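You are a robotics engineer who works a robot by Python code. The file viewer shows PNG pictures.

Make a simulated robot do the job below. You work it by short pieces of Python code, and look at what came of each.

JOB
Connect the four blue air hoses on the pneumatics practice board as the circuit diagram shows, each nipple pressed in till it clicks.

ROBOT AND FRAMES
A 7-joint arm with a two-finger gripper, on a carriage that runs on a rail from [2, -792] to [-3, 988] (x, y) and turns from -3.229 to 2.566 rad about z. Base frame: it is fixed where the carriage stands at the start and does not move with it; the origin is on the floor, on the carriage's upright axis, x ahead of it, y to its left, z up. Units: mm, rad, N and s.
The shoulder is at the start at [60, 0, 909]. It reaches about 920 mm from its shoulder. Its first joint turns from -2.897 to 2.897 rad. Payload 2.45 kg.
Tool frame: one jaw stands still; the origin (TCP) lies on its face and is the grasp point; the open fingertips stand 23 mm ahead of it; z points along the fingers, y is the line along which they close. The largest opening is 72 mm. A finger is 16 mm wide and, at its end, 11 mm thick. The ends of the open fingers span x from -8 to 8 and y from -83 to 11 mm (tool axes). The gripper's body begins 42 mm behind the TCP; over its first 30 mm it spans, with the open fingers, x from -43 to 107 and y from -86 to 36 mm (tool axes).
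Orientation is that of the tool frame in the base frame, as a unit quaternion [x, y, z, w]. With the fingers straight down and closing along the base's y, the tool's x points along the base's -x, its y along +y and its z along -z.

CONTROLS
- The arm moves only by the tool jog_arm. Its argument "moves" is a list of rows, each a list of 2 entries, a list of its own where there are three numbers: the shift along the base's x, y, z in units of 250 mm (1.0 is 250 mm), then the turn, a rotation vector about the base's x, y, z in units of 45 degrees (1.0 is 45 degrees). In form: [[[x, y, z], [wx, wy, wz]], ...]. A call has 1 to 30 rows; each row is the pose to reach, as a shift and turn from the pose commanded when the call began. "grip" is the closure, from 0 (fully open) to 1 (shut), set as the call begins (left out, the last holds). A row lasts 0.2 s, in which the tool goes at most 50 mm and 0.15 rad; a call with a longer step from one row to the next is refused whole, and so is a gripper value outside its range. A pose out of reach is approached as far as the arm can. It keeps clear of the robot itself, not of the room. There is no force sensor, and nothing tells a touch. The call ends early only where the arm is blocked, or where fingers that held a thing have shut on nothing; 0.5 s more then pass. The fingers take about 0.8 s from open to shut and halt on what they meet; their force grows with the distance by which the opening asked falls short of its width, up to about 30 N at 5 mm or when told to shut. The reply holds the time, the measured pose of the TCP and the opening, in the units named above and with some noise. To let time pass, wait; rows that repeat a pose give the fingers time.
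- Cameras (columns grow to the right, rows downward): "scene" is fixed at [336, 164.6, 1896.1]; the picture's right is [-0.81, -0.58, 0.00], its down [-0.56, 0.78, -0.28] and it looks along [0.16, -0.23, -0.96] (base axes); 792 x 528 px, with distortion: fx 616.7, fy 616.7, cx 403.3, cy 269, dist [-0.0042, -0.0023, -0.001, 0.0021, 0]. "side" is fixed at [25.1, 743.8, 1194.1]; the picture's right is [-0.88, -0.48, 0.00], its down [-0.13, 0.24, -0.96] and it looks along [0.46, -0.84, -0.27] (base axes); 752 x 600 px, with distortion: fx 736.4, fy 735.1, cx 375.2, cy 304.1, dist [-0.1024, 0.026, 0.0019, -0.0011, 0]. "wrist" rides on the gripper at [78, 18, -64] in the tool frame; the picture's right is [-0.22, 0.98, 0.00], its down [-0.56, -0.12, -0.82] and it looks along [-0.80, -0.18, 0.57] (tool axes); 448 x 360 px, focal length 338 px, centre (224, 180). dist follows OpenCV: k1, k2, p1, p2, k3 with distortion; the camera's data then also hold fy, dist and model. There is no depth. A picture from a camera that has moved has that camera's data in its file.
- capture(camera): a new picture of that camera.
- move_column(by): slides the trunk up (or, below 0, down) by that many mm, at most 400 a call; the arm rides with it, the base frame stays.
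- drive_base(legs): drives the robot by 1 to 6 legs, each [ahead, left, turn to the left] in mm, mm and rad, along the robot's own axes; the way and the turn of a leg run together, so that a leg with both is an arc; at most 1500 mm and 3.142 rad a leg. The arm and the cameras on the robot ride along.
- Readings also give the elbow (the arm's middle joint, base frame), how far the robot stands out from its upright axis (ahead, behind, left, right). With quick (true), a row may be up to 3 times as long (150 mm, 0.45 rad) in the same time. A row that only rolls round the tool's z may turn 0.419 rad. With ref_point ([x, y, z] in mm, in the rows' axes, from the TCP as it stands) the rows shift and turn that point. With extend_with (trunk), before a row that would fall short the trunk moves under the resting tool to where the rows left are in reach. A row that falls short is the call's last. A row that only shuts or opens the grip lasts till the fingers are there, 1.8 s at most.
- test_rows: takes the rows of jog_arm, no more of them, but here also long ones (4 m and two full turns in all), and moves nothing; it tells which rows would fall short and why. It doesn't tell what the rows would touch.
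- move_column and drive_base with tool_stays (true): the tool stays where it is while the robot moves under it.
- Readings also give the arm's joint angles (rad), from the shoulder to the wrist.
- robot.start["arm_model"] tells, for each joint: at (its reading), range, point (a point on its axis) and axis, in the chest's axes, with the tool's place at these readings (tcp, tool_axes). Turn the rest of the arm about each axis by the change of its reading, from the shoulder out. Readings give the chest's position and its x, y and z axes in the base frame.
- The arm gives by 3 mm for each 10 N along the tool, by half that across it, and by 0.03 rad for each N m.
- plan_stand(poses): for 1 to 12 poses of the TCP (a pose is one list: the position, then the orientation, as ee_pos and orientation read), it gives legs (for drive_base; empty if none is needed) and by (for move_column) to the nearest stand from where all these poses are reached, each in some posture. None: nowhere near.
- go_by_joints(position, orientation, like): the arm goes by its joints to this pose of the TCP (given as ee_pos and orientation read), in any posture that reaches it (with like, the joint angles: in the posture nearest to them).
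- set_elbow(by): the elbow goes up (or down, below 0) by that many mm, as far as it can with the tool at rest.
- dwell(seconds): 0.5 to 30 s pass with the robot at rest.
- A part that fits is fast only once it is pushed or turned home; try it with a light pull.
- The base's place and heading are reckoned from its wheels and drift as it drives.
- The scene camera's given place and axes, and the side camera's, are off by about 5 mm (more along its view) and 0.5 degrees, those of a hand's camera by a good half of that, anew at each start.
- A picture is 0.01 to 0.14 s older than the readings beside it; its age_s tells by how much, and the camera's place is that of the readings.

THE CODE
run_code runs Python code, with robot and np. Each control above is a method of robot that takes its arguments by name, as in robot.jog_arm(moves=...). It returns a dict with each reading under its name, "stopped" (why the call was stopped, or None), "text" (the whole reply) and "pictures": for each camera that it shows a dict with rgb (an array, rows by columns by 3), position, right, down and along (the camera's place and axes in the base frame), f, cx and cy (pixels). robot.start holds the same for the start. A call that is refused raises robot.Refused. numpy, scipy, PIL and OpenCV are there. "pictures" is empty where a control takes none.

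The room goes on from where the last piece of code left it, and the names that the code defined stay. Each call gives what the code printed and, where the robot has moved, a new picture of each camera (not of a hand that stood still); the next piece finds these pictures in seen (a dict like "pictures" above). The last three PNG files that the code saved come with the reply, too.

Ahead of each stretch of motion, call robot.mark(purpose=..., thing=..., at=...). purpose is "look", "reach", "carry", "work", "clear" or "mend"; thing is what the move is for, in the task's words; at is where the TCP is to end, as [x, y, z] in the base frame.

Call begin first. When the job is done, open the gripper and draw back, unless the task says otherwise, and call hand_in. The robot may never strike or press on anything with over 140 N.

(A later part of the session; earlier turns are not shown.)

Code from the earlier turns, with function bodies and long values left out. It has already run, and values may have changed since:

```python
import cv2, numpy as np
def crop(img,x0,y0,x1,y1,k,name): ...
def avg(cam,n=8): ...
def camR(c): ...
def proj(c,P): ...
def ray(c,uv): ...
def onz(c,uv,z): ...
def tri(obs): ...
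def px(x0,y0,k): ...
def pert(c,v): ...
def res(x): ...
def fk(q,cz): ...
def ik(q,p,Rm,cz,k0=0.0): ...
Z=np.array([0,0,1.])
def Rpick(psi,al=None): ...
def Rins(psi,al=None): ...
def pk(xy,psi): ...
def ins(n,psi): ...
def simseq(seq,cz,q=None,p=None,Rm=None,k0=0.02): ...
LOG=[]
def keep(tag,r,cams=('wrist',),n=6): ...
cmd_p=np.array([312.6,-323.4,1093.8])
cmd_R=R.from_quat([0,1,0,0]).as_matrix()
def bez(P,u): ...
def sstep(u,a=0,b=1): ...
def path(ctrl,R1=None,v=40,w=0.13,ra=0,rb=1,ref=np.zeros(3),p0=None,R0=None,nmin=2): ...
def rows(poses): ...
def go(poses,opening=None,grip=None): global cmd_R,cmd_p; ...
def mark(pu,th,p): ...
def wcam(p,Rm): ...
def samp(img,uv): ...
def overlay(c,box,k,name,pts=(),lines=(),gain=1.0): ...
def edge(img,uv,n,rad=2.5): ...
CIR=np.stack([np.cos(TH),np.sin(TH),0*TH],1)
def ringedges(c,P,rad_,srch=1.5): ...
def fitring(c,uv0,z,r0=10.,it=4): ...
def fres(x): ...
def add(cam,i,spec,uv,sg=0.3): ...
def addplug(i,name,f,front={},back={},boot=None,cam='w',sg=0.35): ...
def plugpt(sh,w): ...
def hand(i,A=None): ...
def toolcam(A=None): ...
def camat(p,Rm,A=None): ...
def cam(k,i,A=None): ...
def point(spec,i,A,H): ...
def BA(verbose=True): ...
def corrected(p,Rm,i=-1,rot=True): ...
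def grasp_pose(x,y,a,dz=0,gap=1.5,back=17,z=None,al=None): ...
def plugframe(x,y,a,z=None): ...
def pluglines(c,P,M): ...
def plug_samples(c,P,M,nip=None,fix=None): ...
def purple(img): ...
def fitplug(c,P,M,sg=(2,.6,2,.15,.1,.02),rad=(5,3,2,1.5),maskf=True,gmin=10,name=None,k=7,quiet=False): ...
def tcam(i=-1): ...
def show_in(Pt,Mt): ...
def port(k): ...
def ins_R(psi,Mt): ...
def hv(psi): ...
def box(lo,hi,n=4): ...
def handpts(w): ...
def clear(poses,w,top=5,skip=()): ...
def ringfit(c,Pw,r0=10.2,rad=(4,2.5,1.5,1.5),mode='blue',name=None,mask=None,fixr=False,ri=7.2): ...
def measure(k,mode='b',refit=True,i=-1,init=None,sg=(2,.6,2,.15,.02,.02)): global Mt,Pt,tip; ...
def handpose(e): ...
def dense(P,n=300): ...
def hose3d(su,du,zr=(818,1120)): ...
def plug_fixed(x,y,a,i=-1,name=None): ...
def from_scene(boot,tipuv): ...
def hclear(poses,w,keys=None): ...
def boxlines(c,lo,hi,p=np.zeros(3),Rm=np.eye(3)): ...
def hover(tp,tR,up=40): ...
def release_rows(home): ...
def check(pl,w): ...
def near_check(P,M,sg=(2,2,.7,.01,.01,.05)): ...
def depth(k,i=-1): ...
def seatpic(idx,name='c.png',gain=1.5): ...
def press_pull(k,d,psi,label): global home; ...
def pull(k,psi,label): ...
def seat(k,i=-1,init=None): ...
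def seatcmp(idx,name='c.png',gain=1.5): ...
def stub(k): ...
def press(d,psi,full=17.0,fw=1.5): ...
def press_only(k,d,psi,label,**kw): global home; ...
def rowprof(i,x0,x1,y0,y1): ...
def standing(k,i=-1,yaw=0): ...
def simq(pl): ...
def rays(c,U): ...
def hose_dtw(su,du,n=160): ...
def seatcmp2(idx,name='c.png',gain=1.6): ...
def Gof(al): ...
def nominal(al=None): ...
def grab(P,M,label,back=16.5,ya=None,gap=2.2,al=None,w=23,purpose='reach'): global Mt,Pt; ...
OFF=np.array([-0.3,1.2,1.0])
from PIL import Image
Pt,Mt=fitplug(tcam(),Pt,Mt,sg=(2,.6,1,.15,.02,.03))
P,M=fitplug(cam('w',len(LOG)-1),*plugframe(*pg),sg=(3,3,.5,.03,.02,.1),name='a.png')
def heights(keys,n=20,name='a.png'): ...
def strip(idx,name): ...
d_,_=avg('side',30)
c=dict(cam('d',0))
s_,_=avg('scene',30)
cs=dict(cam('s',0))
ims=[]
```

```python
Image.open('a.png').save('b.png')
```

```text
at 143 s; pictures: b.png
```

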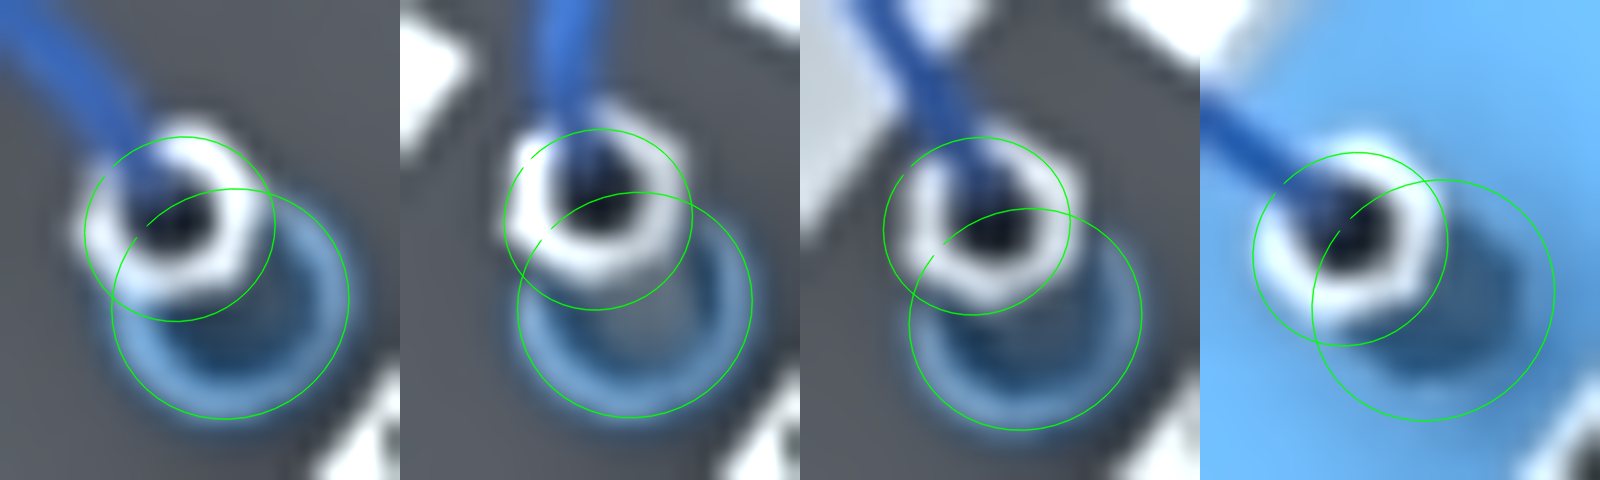

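```python
REF=dict(s=s_['rgb'].copy(),d=d_['rgb'].copy())
grab(P,M,'fourth blue air hose, its free nipple')
tip=Pt+9.5*Mt[:,0]; psi=30; Mh=(Mt+nominal()[1])/2; Mh/=np.linalg.norm(Mh,axis=0); R1=ins_R(psi,Mh); t0=cmd_p+cmd_R@tip; goal=port('B')+5*Z+OFF+[1.2,0,0]
pl=path([t0+[45,75,105],goal+[-55,10,85],goal],R1,ref=tip,ra=0.08,rb=0.8,v=35,w=0.125)
check(pl,15); print(simq(pl)[::4].round(2),simq(pl)[-1].round(2))
for p_,R_ in [(cmd_p,cmd_R)]+pl: print((p_+R_@tip).round(0),np.linalg.norm(p_+R_@(Pt-36*Mt[:,0])-port('2')-36*Z).round(),np.degrees(np.arcsin(-(R_@Mt[:,0])[2])).round())
```

```text
clearance [(('body', 'board'), (34.7, 0)), (('body', 'cyl'), (47.2, 0)), (('wrist', 'cyl'), (57.2, 0)), (('motor', 'board'), (59.8, 0)), (('wrist', 'board'), (70.7, 0))]
g 67 stop None t 144.4 p [ 427.7 -322.2  843.2] p-cmd [ 2.19  0.27 -0.72] rot [ 0.0011  0.0011 -0.0037] w 23.6 q [ 0.384  0.387 -0.063  1.782 -1.339  1.452 -1.492] chest [  0.1   0.  747.2]
   cam in tool [ 78.05  16.84 -63.6 ] [-0.8004 -0.1753  0.5732]
centre [-4.69 -9.25 18.38] tip [12.29 -9.39 39.04] alpha 50.58 side -0.29
shift to ideal [ 0.64  0.04 -0.59]
c 68 stop None t 145.1 p [ 427.9 -322.2  843.1] p-cmd [1.98 0.67 0.18] rot [ 0.0011  0.0011 -0.0037] w 14.5 q [ 0.384  0.387 -0.063  1.782 -1.339  1.452 -1.492] chest [  0.1   0.  747.2]
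   cam in tool [ 78.08  16.93 -63.57] [-0.8002 -0.1755  0.5734]
fit [-0.071  0.132 -0.379  0.03   0.012 -0.003] sd [0.094 0.122 0.4   0.01  0.009 0.004] n 69 med 0.12 {'F0': 0.1, 'N': -0.43, 'L180': 0.09, 'F60': -0.01, 'L0': -0.15, 'F120': -0.28, 'L60': 0.09, 'B60': 0.09, 'B0': -0.64, 'L120': -0.1, 'T': 0.12}
centre [-4.35 -7.53 18.44] tip [12.6  -7.46 39.13] alpha 50.67 side 0.15
17 every row is in reach
clearance [(('fix', 'table'), (14.2, 0)), (('mov', 'table'), (14.2, 0)), (('fix', 'cyl'), (21.8, 16)), (('mov', 'cyl'), (21.8, 16)), (('motor', 'table'), (32.3, 0))]
hose 1 [(176, 'wrist'), (173, 'wrist'), (181, 'wrist'), (195, 'wrist'), (211, 'wrist'), (226, 'motor'), (231, 'motor'), (233, 'motor'), (237, 'motor'), (242, 'motor'), (246, 'motor'), (241, 'fix'), (234, 'fix'), (226, 'fix'), (214, 'fix'), (201, 'fix'), (197, 'fix')]
hose P1 [(221, 'wrist'), (208, 'wrist'), (211, 'wrist'), (226, 'wrist'), (245, 'wrist'), (264, 'wrist'), (286, 'wrist'), (306, 'wrist'), (318, 'motor'), (323, 'motor'), (329, 'motor'), (335, 'motor'), (342, 'motor'), (342, 'fix'), (342, 'fix'), (342, 'fix'), (343, 'fix')]
hose OA [(54, 'wrist'), (52, 'wrist'), (69, 'wrist'), (83, 'body'), (83, 'body'), (89, 'body'), (91, 'body'), (95, 'body'), (98, 'motor'), (101, 'motor'), (105, 'motor'), (98, 'mov'), (90, 'mov'), (82, 'mov'), (71, 'mov'), (68, 'fix'), (58, 'motor')]
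hose 2B [(11, 'mov'), (29, 'fix'), (50, 'fix'), (65, 'fix'), (78, 'fix'), (90, 'fix'), (101, 'fix'), (110, 'fix'), (117, 'fix'), (123, 'fix'), (128, 'fix'), (132, 'fix'), (136, 'fix'), (134, 'cam'), (113, 'cam'), (96, 'cam'), (87, 'cam')]
[[ 0.37  0.37 -0.06  1.77 -1.34  1.49 -1.52]
 [ 0.43  0.34  0.    1.43 -1.    1.68 -1.78]
 [ 0.6   0.37  0.06  1.23 -0.57  1.72 -1.83]
 [ 0.77  0.41  0.13  1.21 -0.07  1.6  -1.79]
 [ 0.79  0.54  0.16  1.2   0.2   1.4  -1.75]] [ 0.79  0.54  0.16  1.2   0.2   1.4  -1.75]
[ 415. -360.  827.] 375.0 1.0
[ 420. -351.  839.] 363.0 1.0
[ 432. -337.  861.] 340.0 3.0
[ 445. -326.  879.] 323.0 10.0
[ 456. -318.  892.] 312.0 17.0
[ 466. -313.  902.] 304.0 23.0
[ 476. -309.  910.] 300.0 30.0
[ 485. -305.  916.] 297.0 37.0
[ 495. -302.  922.] 296.0 44.0
[ 504. -300.  926.] 296.0 51.0
[ 514. -299.  929.] 297.0 57.0
[ 525. -297.  931.] 298.0 64.0
[ 535. -297.  932.] 300.0 71.0
[ 547. -296.  932.] 302.0 78.0
[ 561. -297.  929.] 304.0 85.0
[ 582. -298.  919.] 304.0 90.0
[ 604. -301.  899.] 302.0 90.0
[ 613. -303.  886.] 303.0 90.0
at 145 s; pictures: scene, wrist, side, a.png
```

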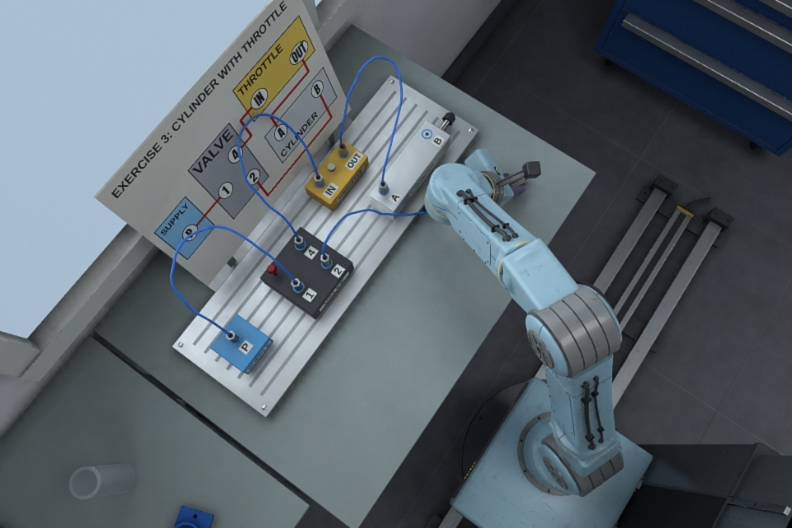

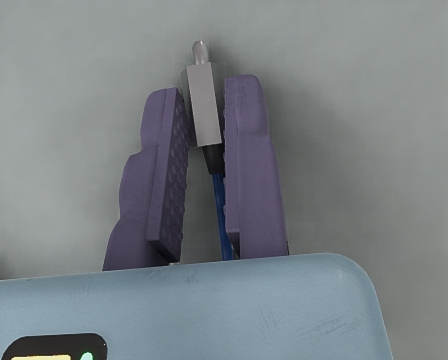

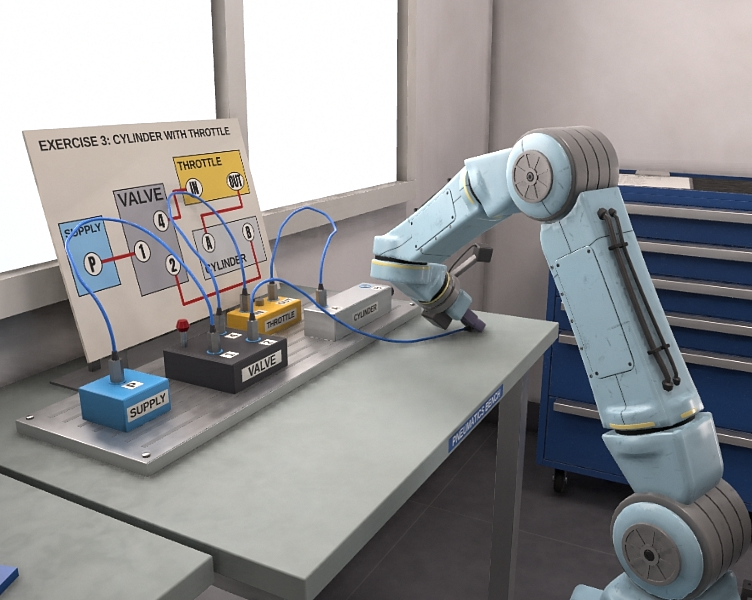

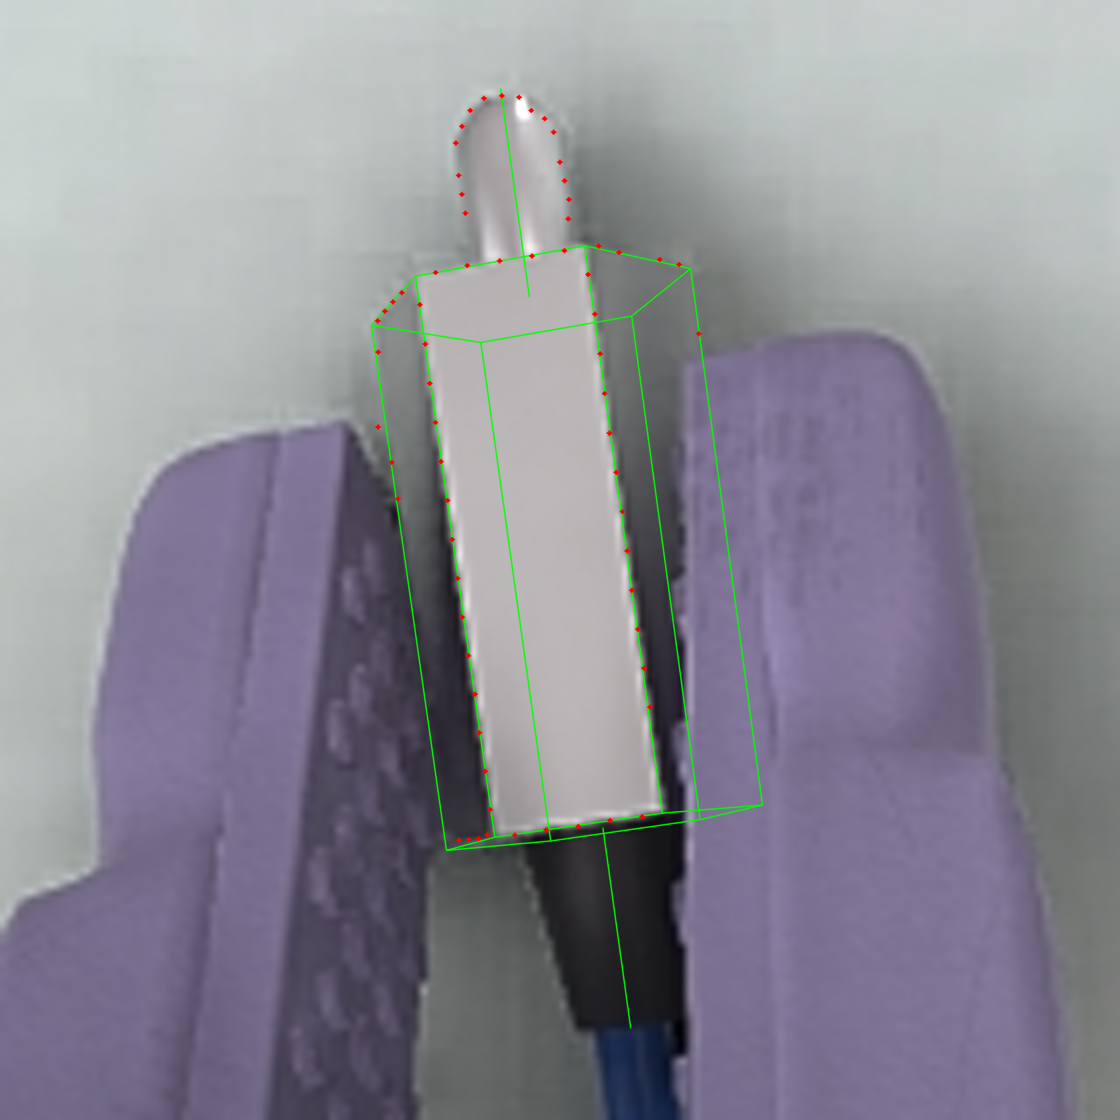

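```python
pl=path([t0+[35,70,120],goal+[-50,10,100],goal],R1,ref=tip,ra=0.08,rb=0.75,v=35,w=0.125)
assert clear(pl,15)>10
mark('carry','fourth blue air hose, nipple to cylinder port B',pl[-1][0])
r=go(pl); keep('overB',r,('wrist','scene','side'),n=10)
uv,d1,d2_=measure('B',mode='blue',init=(Pt,Mt),sg=(2,.6,1,.15,.02,.03))
```

```text
clearance [(('fix', 'table'), (14.9, 0)), (('mov', 'table'), (14.9, 0)), (('fix', 'cyl'), (21.8, 17)), (('mov', 'cyl'), (21.8, 17)), (('motor', 'table'), (33.0, 0))]
overB 69 stop None t 149.2 p [ 595.4 -305.2  923.5] p-cmd [-0.39 -1.46 -0.4 ] rot [0.0012 0.0004 0.0009] w 14.5 q [ 0.796  0.543  0.176  1.194  0.19   1.403 -1.745] chest [  0.1   0.  747.1]
   cam in tool [ 78.23  16.78 -65.29] [-0.7991 -0.1802  0.5734]
fit [-0.009 -0.156  0.382 -0.012 -0.007  0.003] sd [0.101 0.082 0.356 0.006 0.01  0.003] n 86 med 0.15 {'F0': -0.03, 'N': 0.02, 'L180': 0.09, 'F60': -0.02, 'L0': 0.01, 'B120': 0.1, 'F120': -0.17, 'L60': 0.05, 'B60': 0.36, 'B0': -0.5, 'L120': -0.06, 'T': 0.29}
centre [-4.07 -7.36 18.2 ] tip [13.03 -7.38 38.77] alpha 50.26 side -0.03
tip [ 611.81 -304.53  885.97] axis [-0.002 -0.001 -1.   ] port-tip by pose [ 0.07  0.72 -5.97]
ring [ 0.01  0.63 -0.49  0.05] dist 126.2 n 93 rms 0.34 uv [198.3   24.75]
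port-tip by ring [-0.15  0.66 -5.21]
ring [ 0.    0.63 -0.    0.04] dist 126.2 n 93 rms 0.34 uv [198.29  24.76]
port-tip by ray [ 0.28  0.8  -5.38]
at 149 s; pictures: scene, wrist, side, a.png, b.png
```

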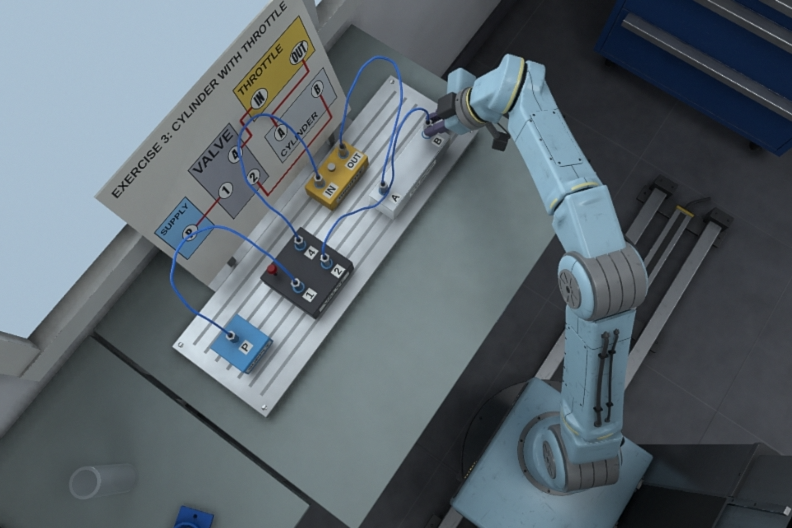

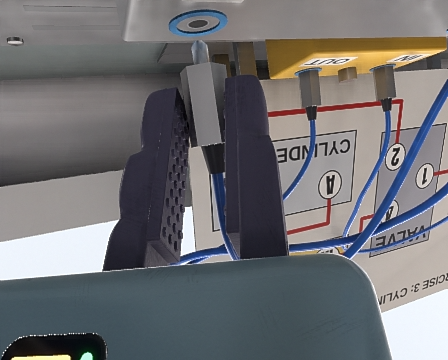

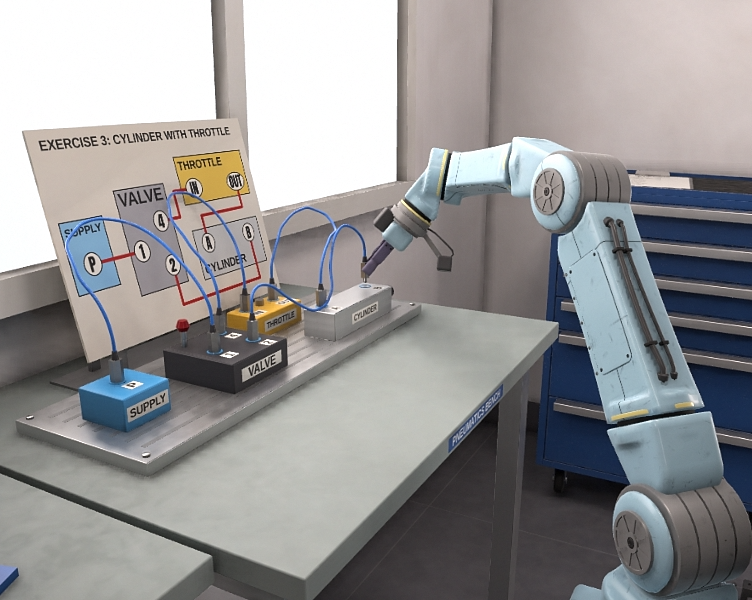

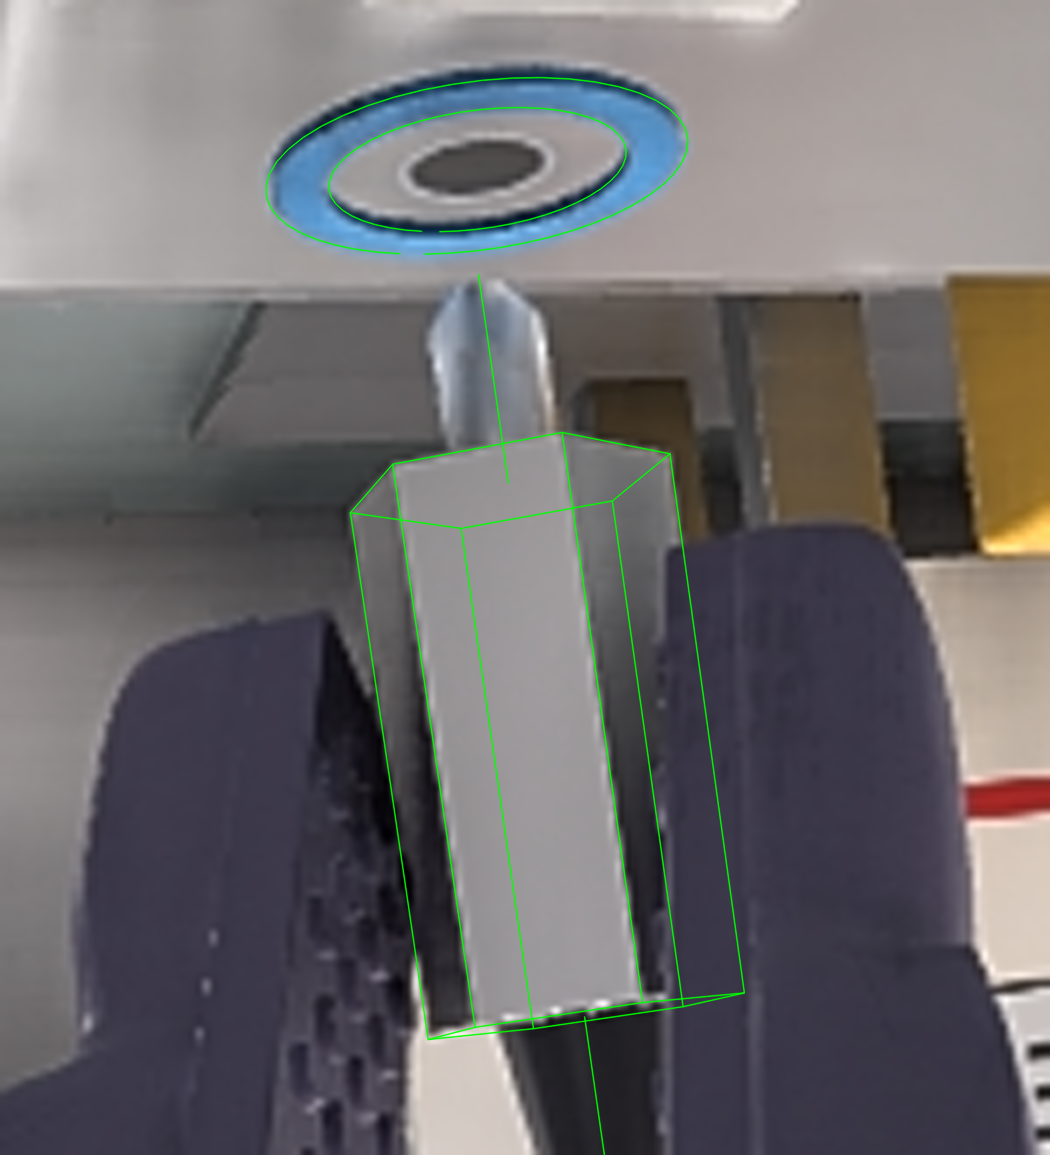

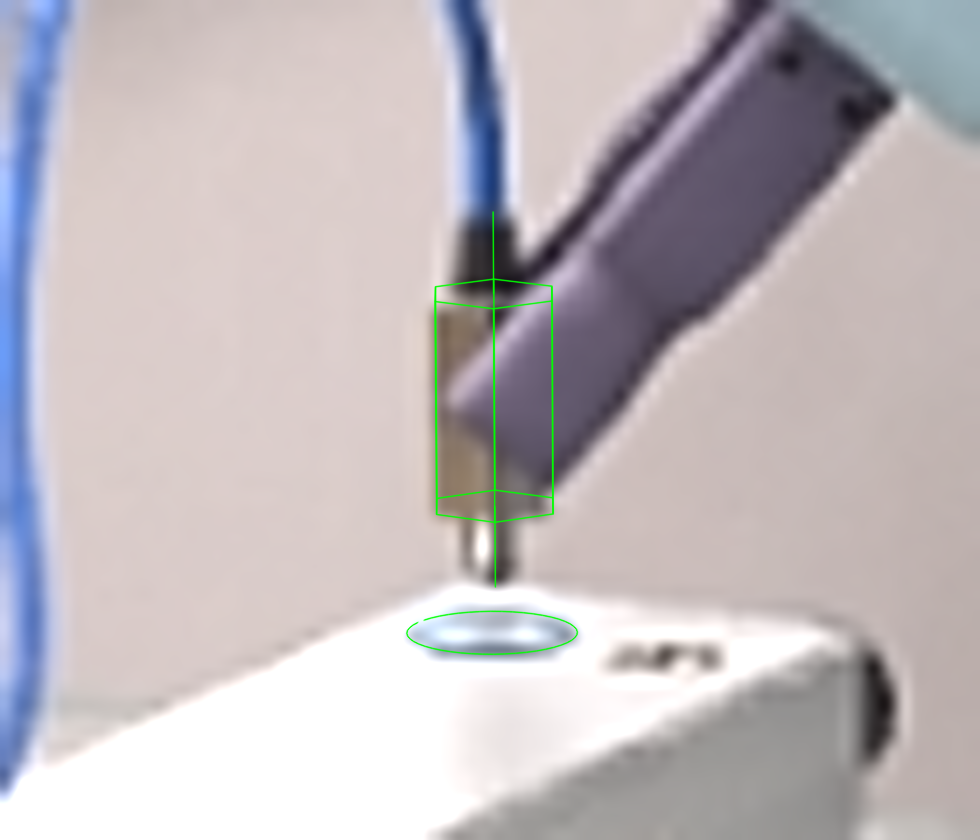

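```python
d=np.array([-0.45,0.55,-5.3])
pl=press(d,psi,full=17.5,fw=1.0); home=cmd_p+d-10.3*Z
mark('work','press the nipple into cylinder port B till it clicks',pl[-1][0])
r=go(pl); keep('press',r,('wrist','side')); dp=depth('B'); print('port-tip',dp.round(2))
if dp[2]>8.9:
    pull('B',psi,'cylinder port B'); strip([53,65,70,71],'c.png')
else: strip([52,64,69,70],'c.png')
c=cam('d',len(LOG)-1); u=proj(c,port('B'))[0]; overlay(c,(u[0]-35,u[1]-45,u[0]+35,u[1]+15),14,'b.png',lines=pluglines(c,*standing('B',yaw=30)),gain=1.1)
```

```text
press 70 stop None t 150.6 p [ 595.3 -304.1  908.3] p-cmd [-0.91 -1.41  7.2 ] rot [-0.0015 -0.0141  0.0011] w 14.5 q [ 0.806  0.539  0.185  1.257  0.237  1.33  -1.766] chest [  0.3   0.3 748.5]
   cam in tool [ 80.5   17.38 -64.09] [-0.8009 -0.18    0.571 ]
port-tip [ 0.06 -0.11 10.15]
pull 71 stop None t 151.2 p [ 595.8 -304.3  908.5] p-cmd [ 1.15 -0.71 -2.5 ] rot [-0.0005 -0.0007  0.0007] w 14.5 q [ 0.801  0.541  0.182  1.241  0.216  1.353 -1.756] chest [  0.5  -0.2 747.5]
   cam in tool [ 78.35  17.76 -64.42] [-0.8    -0.1791  0.5727]
port-tip [-0.   -0.65  8.83]
at 151 s; pictures: scene, wrist, side, c.png, b.png
```

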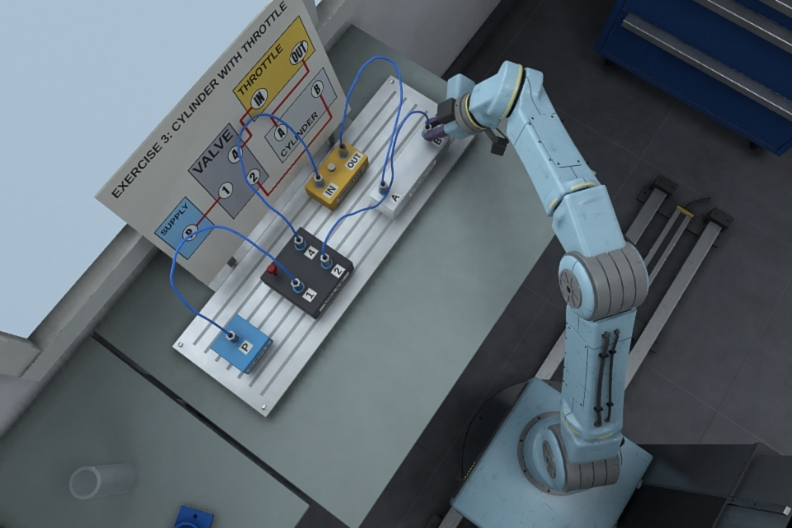

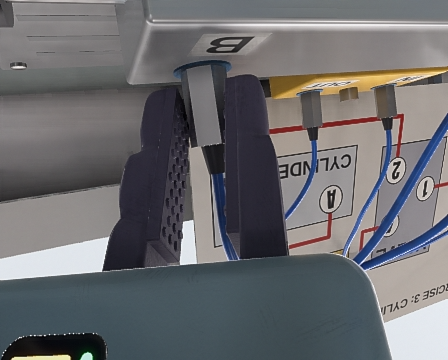

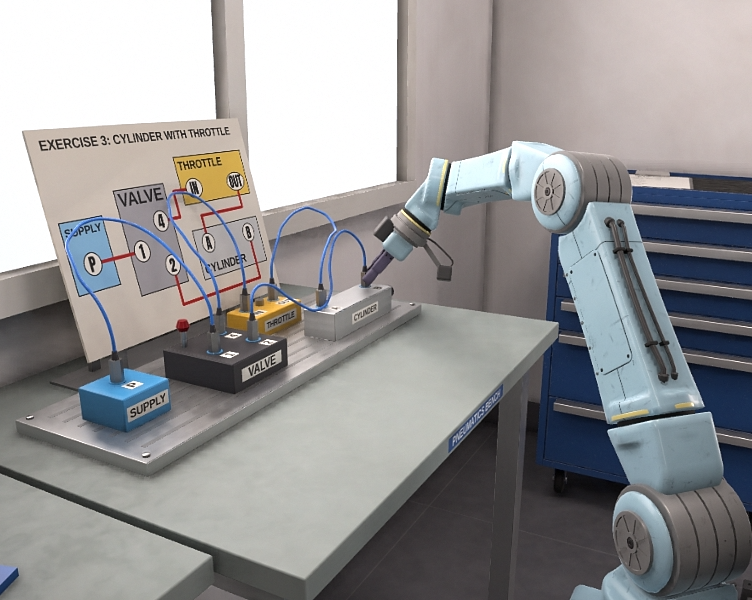

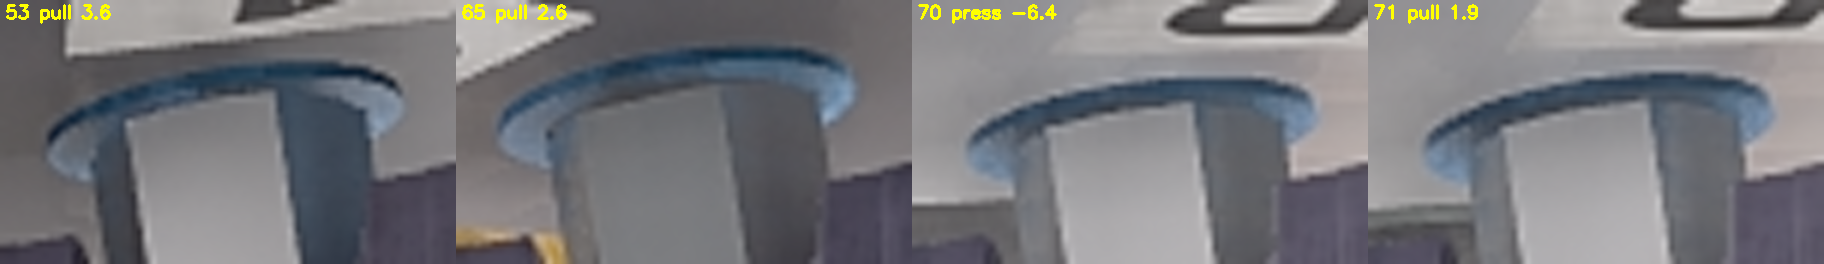

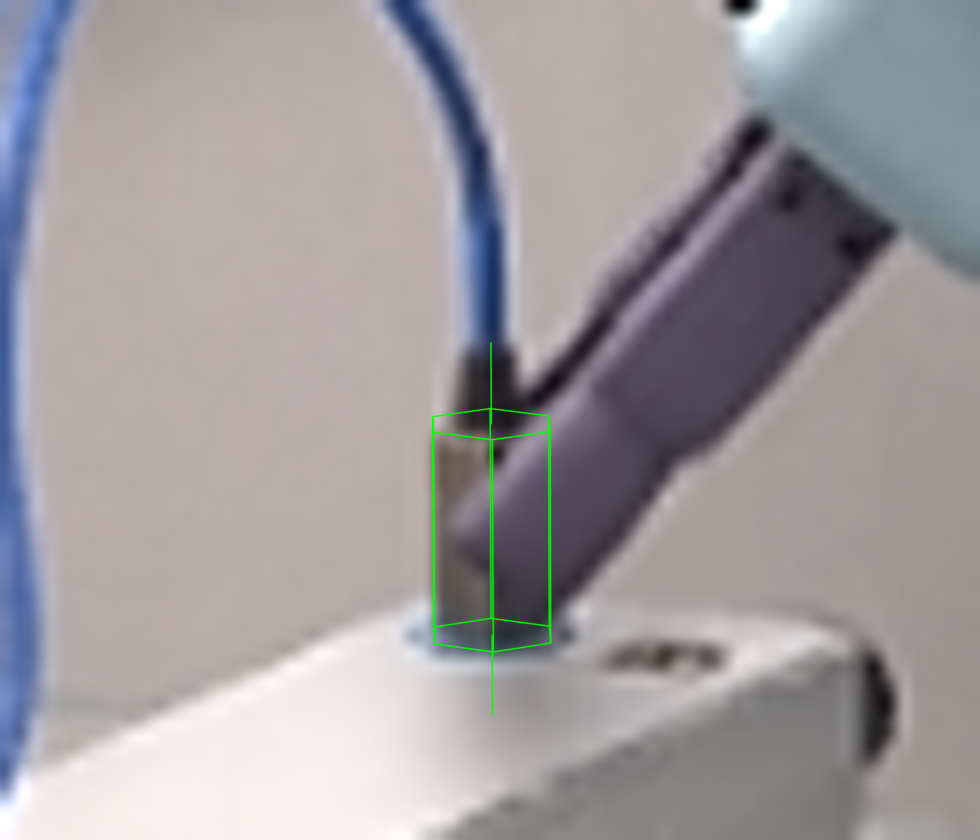

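```python
heights(['P','1','2','4','IN','OUT','A','B'],n=30,name='c.png')
s_,_=avg('scene',30); d_,_=avg('side',30); cs=dict(cam('s',0)); cd=dict(cam('d',0))
ims=[]; ims2=[]
for k in ['2','4']:
  for S,D in [(REF['s'],REF['d']),(s_['rgb'],d_['rgb'])]:
    cs['rgb']=S; cd['rgb']=D
    u=proj(cs,port(k))[0]; overlay(cs,(int(u[0])-11,int(u[1])-15,int(u[0])+9,int(u[1])+9),20,'t.png',lines=[proj(cs,port(k)+10.2*CIR),proj(cs,port(k)+25.7*Z+8*CIR)],gain=1.5); ims.append(np.array(Image.open('t.png')))
    u=proj(cd,port(k))[0]; overlay(cd,(int(u[0])-10,int(u[1])-33,int(u[0])+10,int(u[1])+7),20,'t.png',lines=[proj(cd,port(k)+36*Z+3*CIR),proj(cd,port(k)+26*Z+8*CIR)],gain=1.4); ims2.append(np.array(Image.open('t.png')))
import os; os.remove('t.png')
Image.fromarray(np.vstack([np.hstack(ims),np.hstack(ims2)])).save('a.png')
crop(d_['rgb'],50,170,430,440,4,'b.png')
```

```text
P boot top above ring [35.7, 35.8] off 0.75
1 boot top above ring [35.1, 35.6] off -1.0
2 boot top above ring [36.3, 36.4] off -0.25
4 boot top above ring [35.3, 35.4] off 1.0
IN boot top above ring [34.6, 34.6] off 0.5
OUT boot top above ring [34.9, 35.9] off -0.5
A boot top above ring [34.9, 35.7] off -0.5
B boot top above ring [34.6, 35.2] off -0.5
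at 151 s; pictures: c.png, a.png, b.png
```

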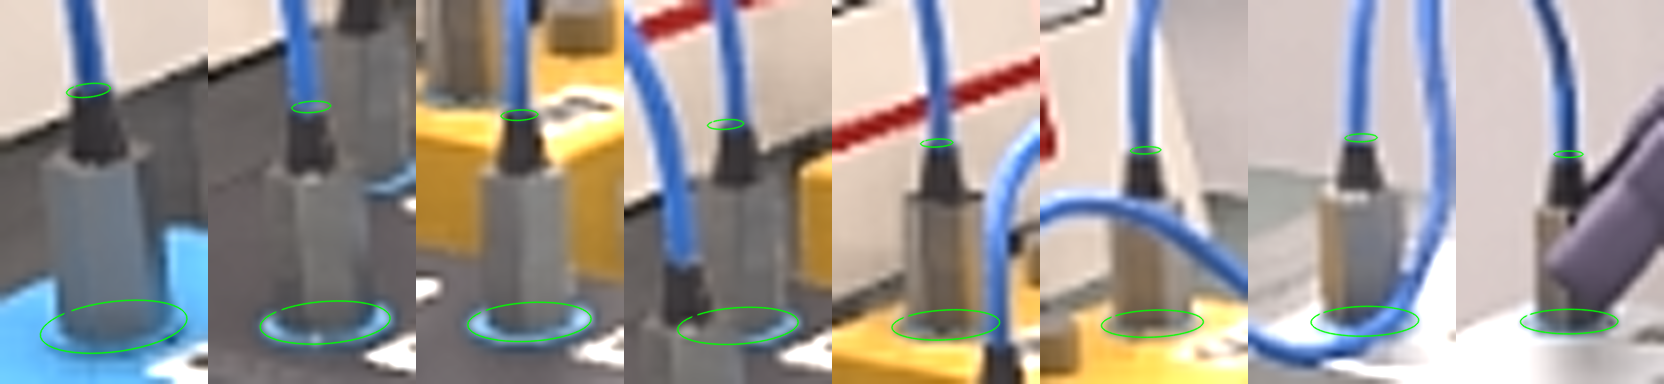

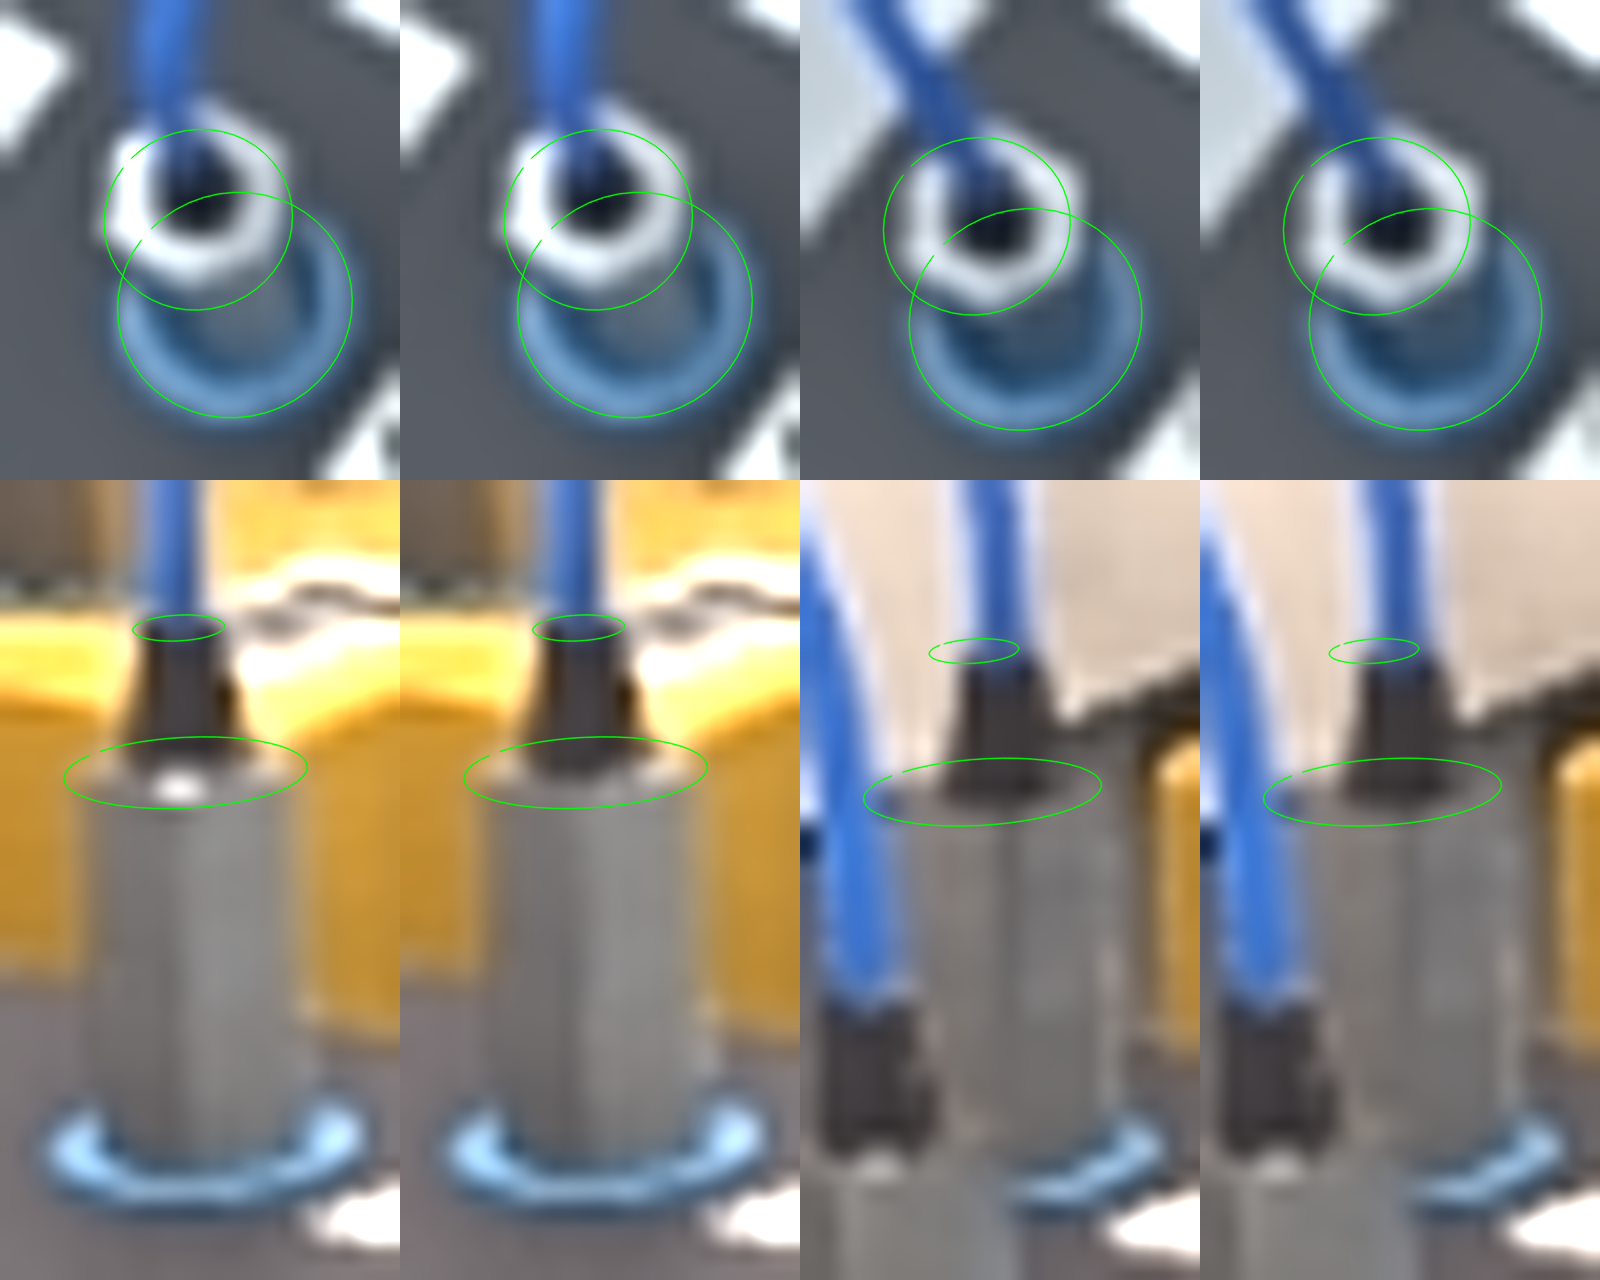

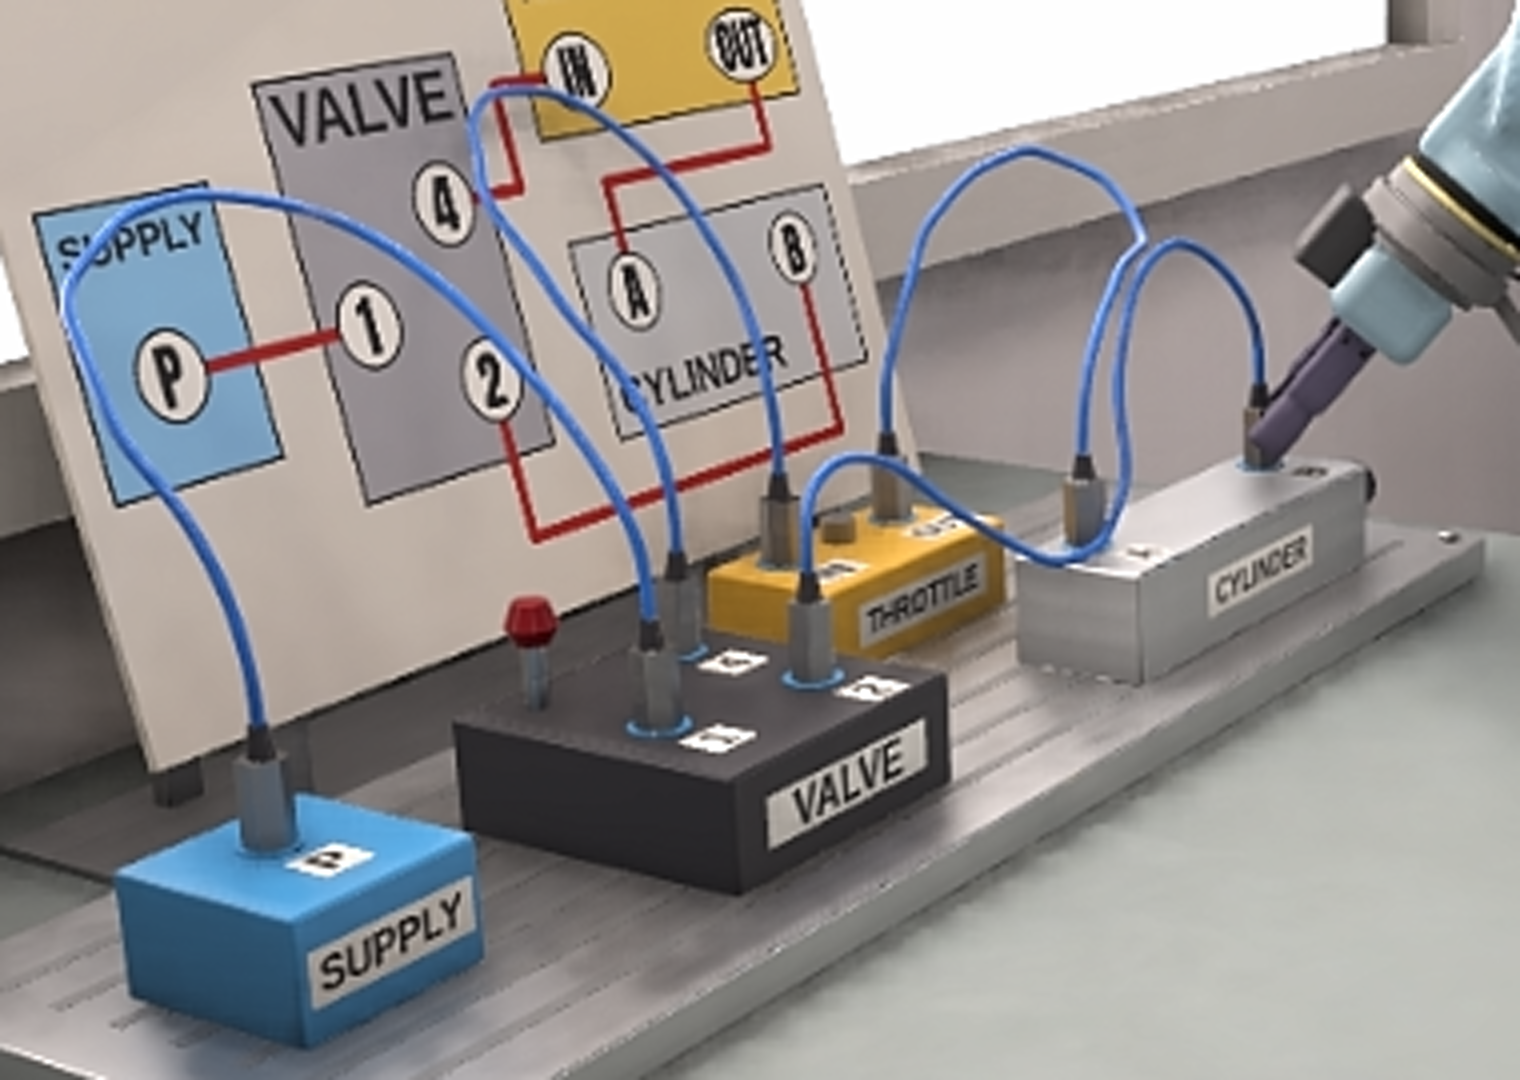

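```python
from scipy.ndimage import map_coordinates, gaussian_filter1d
def prof(i,x,y0,y1):
    yy=np.arange(y0,y1,.1); out=0
    for dx in np.arange(-5,5.1,1):
        out=out+np.stack([map_coordinates(LOG[i]['wrist']['rgb'][...,ch],[yy-0.17*dx,x+dx+0.13*(yy-65)],order=3) for ch in range(3)],1)
    return yy,out/11
import PIL.ImageDraw as ID
im=Image.new('RGB',(1500,1350),'white'); dr=ID.Draw(im)
for n,(nm,a,b,x) in enumerate([('4',9,10,201),('IN first',16,17,196),('IN',18,19,197),('A first',25,26,198),('OUT first',32,33,199),('1',52,53,197),('P',58,59,198),('2',64,65,196),('B',70,71,198)]):
    ox,oy=(n%3)*500,(n//3)*450; res=[]
    for i,col in [(a,'red'),(b,'blue')]:
        yy,pr=prof(i,x,53,73); dr.line([(ox+(y-53)*24,oy+430-v*2.5) for y,v in zip(yy,pr[:,0])],fill=col)
        g_=np.gradient(pr[:,0]); j=np.argmin(g_[:130]); w=np.clip(-g_+.5*g_[j],0,None)*(abs(yy-yy[j])<1.5); ring=(w*yy).sum()/w.sum()
        yy,pr=prof(i,x+3,138,156); g_=np.gradient(pr.mean(1)); j=np.argmin(g_); w=np.clip(-g_+.5*g_[j],0,None)*(abs(yy-yy[j])<1.5); back=(w*yy).sum()/w.sum()
        res+= [ring,back,back-ring]
    dr.text((ox+10,oy+10),nm,fill='black'); print(nm,np.round(res,2),'change',round(res[5]-res[2],2))
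im.save('a.png')
```

```text
4 [ 63.36 146.69  83.33  63.05 146.64  83.59] change 0.26
IN first [ 53.4  142.71  89.31  54.43 141.75  87.31] change -1.99
IN [ 59.42 141.32  81.9   59.2  141.14  81.94] change 0.04
A first [ 56.65 142.34  85.68  55.67 142.34  86.67] change 0.98
OUT first [ 58.5  139.98  81.48  58.07 139.98  81.92] change 0.44
1 [ 55.63 146.2   90.57  54.75 146.2   91.46] change 0.89
P [ 59.71 144.76  85.05  58.7  144.76  86.07] change 1.02
2 [ 57.19 145.01  87.82  56.89 144.94  88.06] change 0.23
B [ 61.66 144.56  82.9   61.17 144.57  83.4 ] change 0.5
at 151 s; pictures: a.png
```

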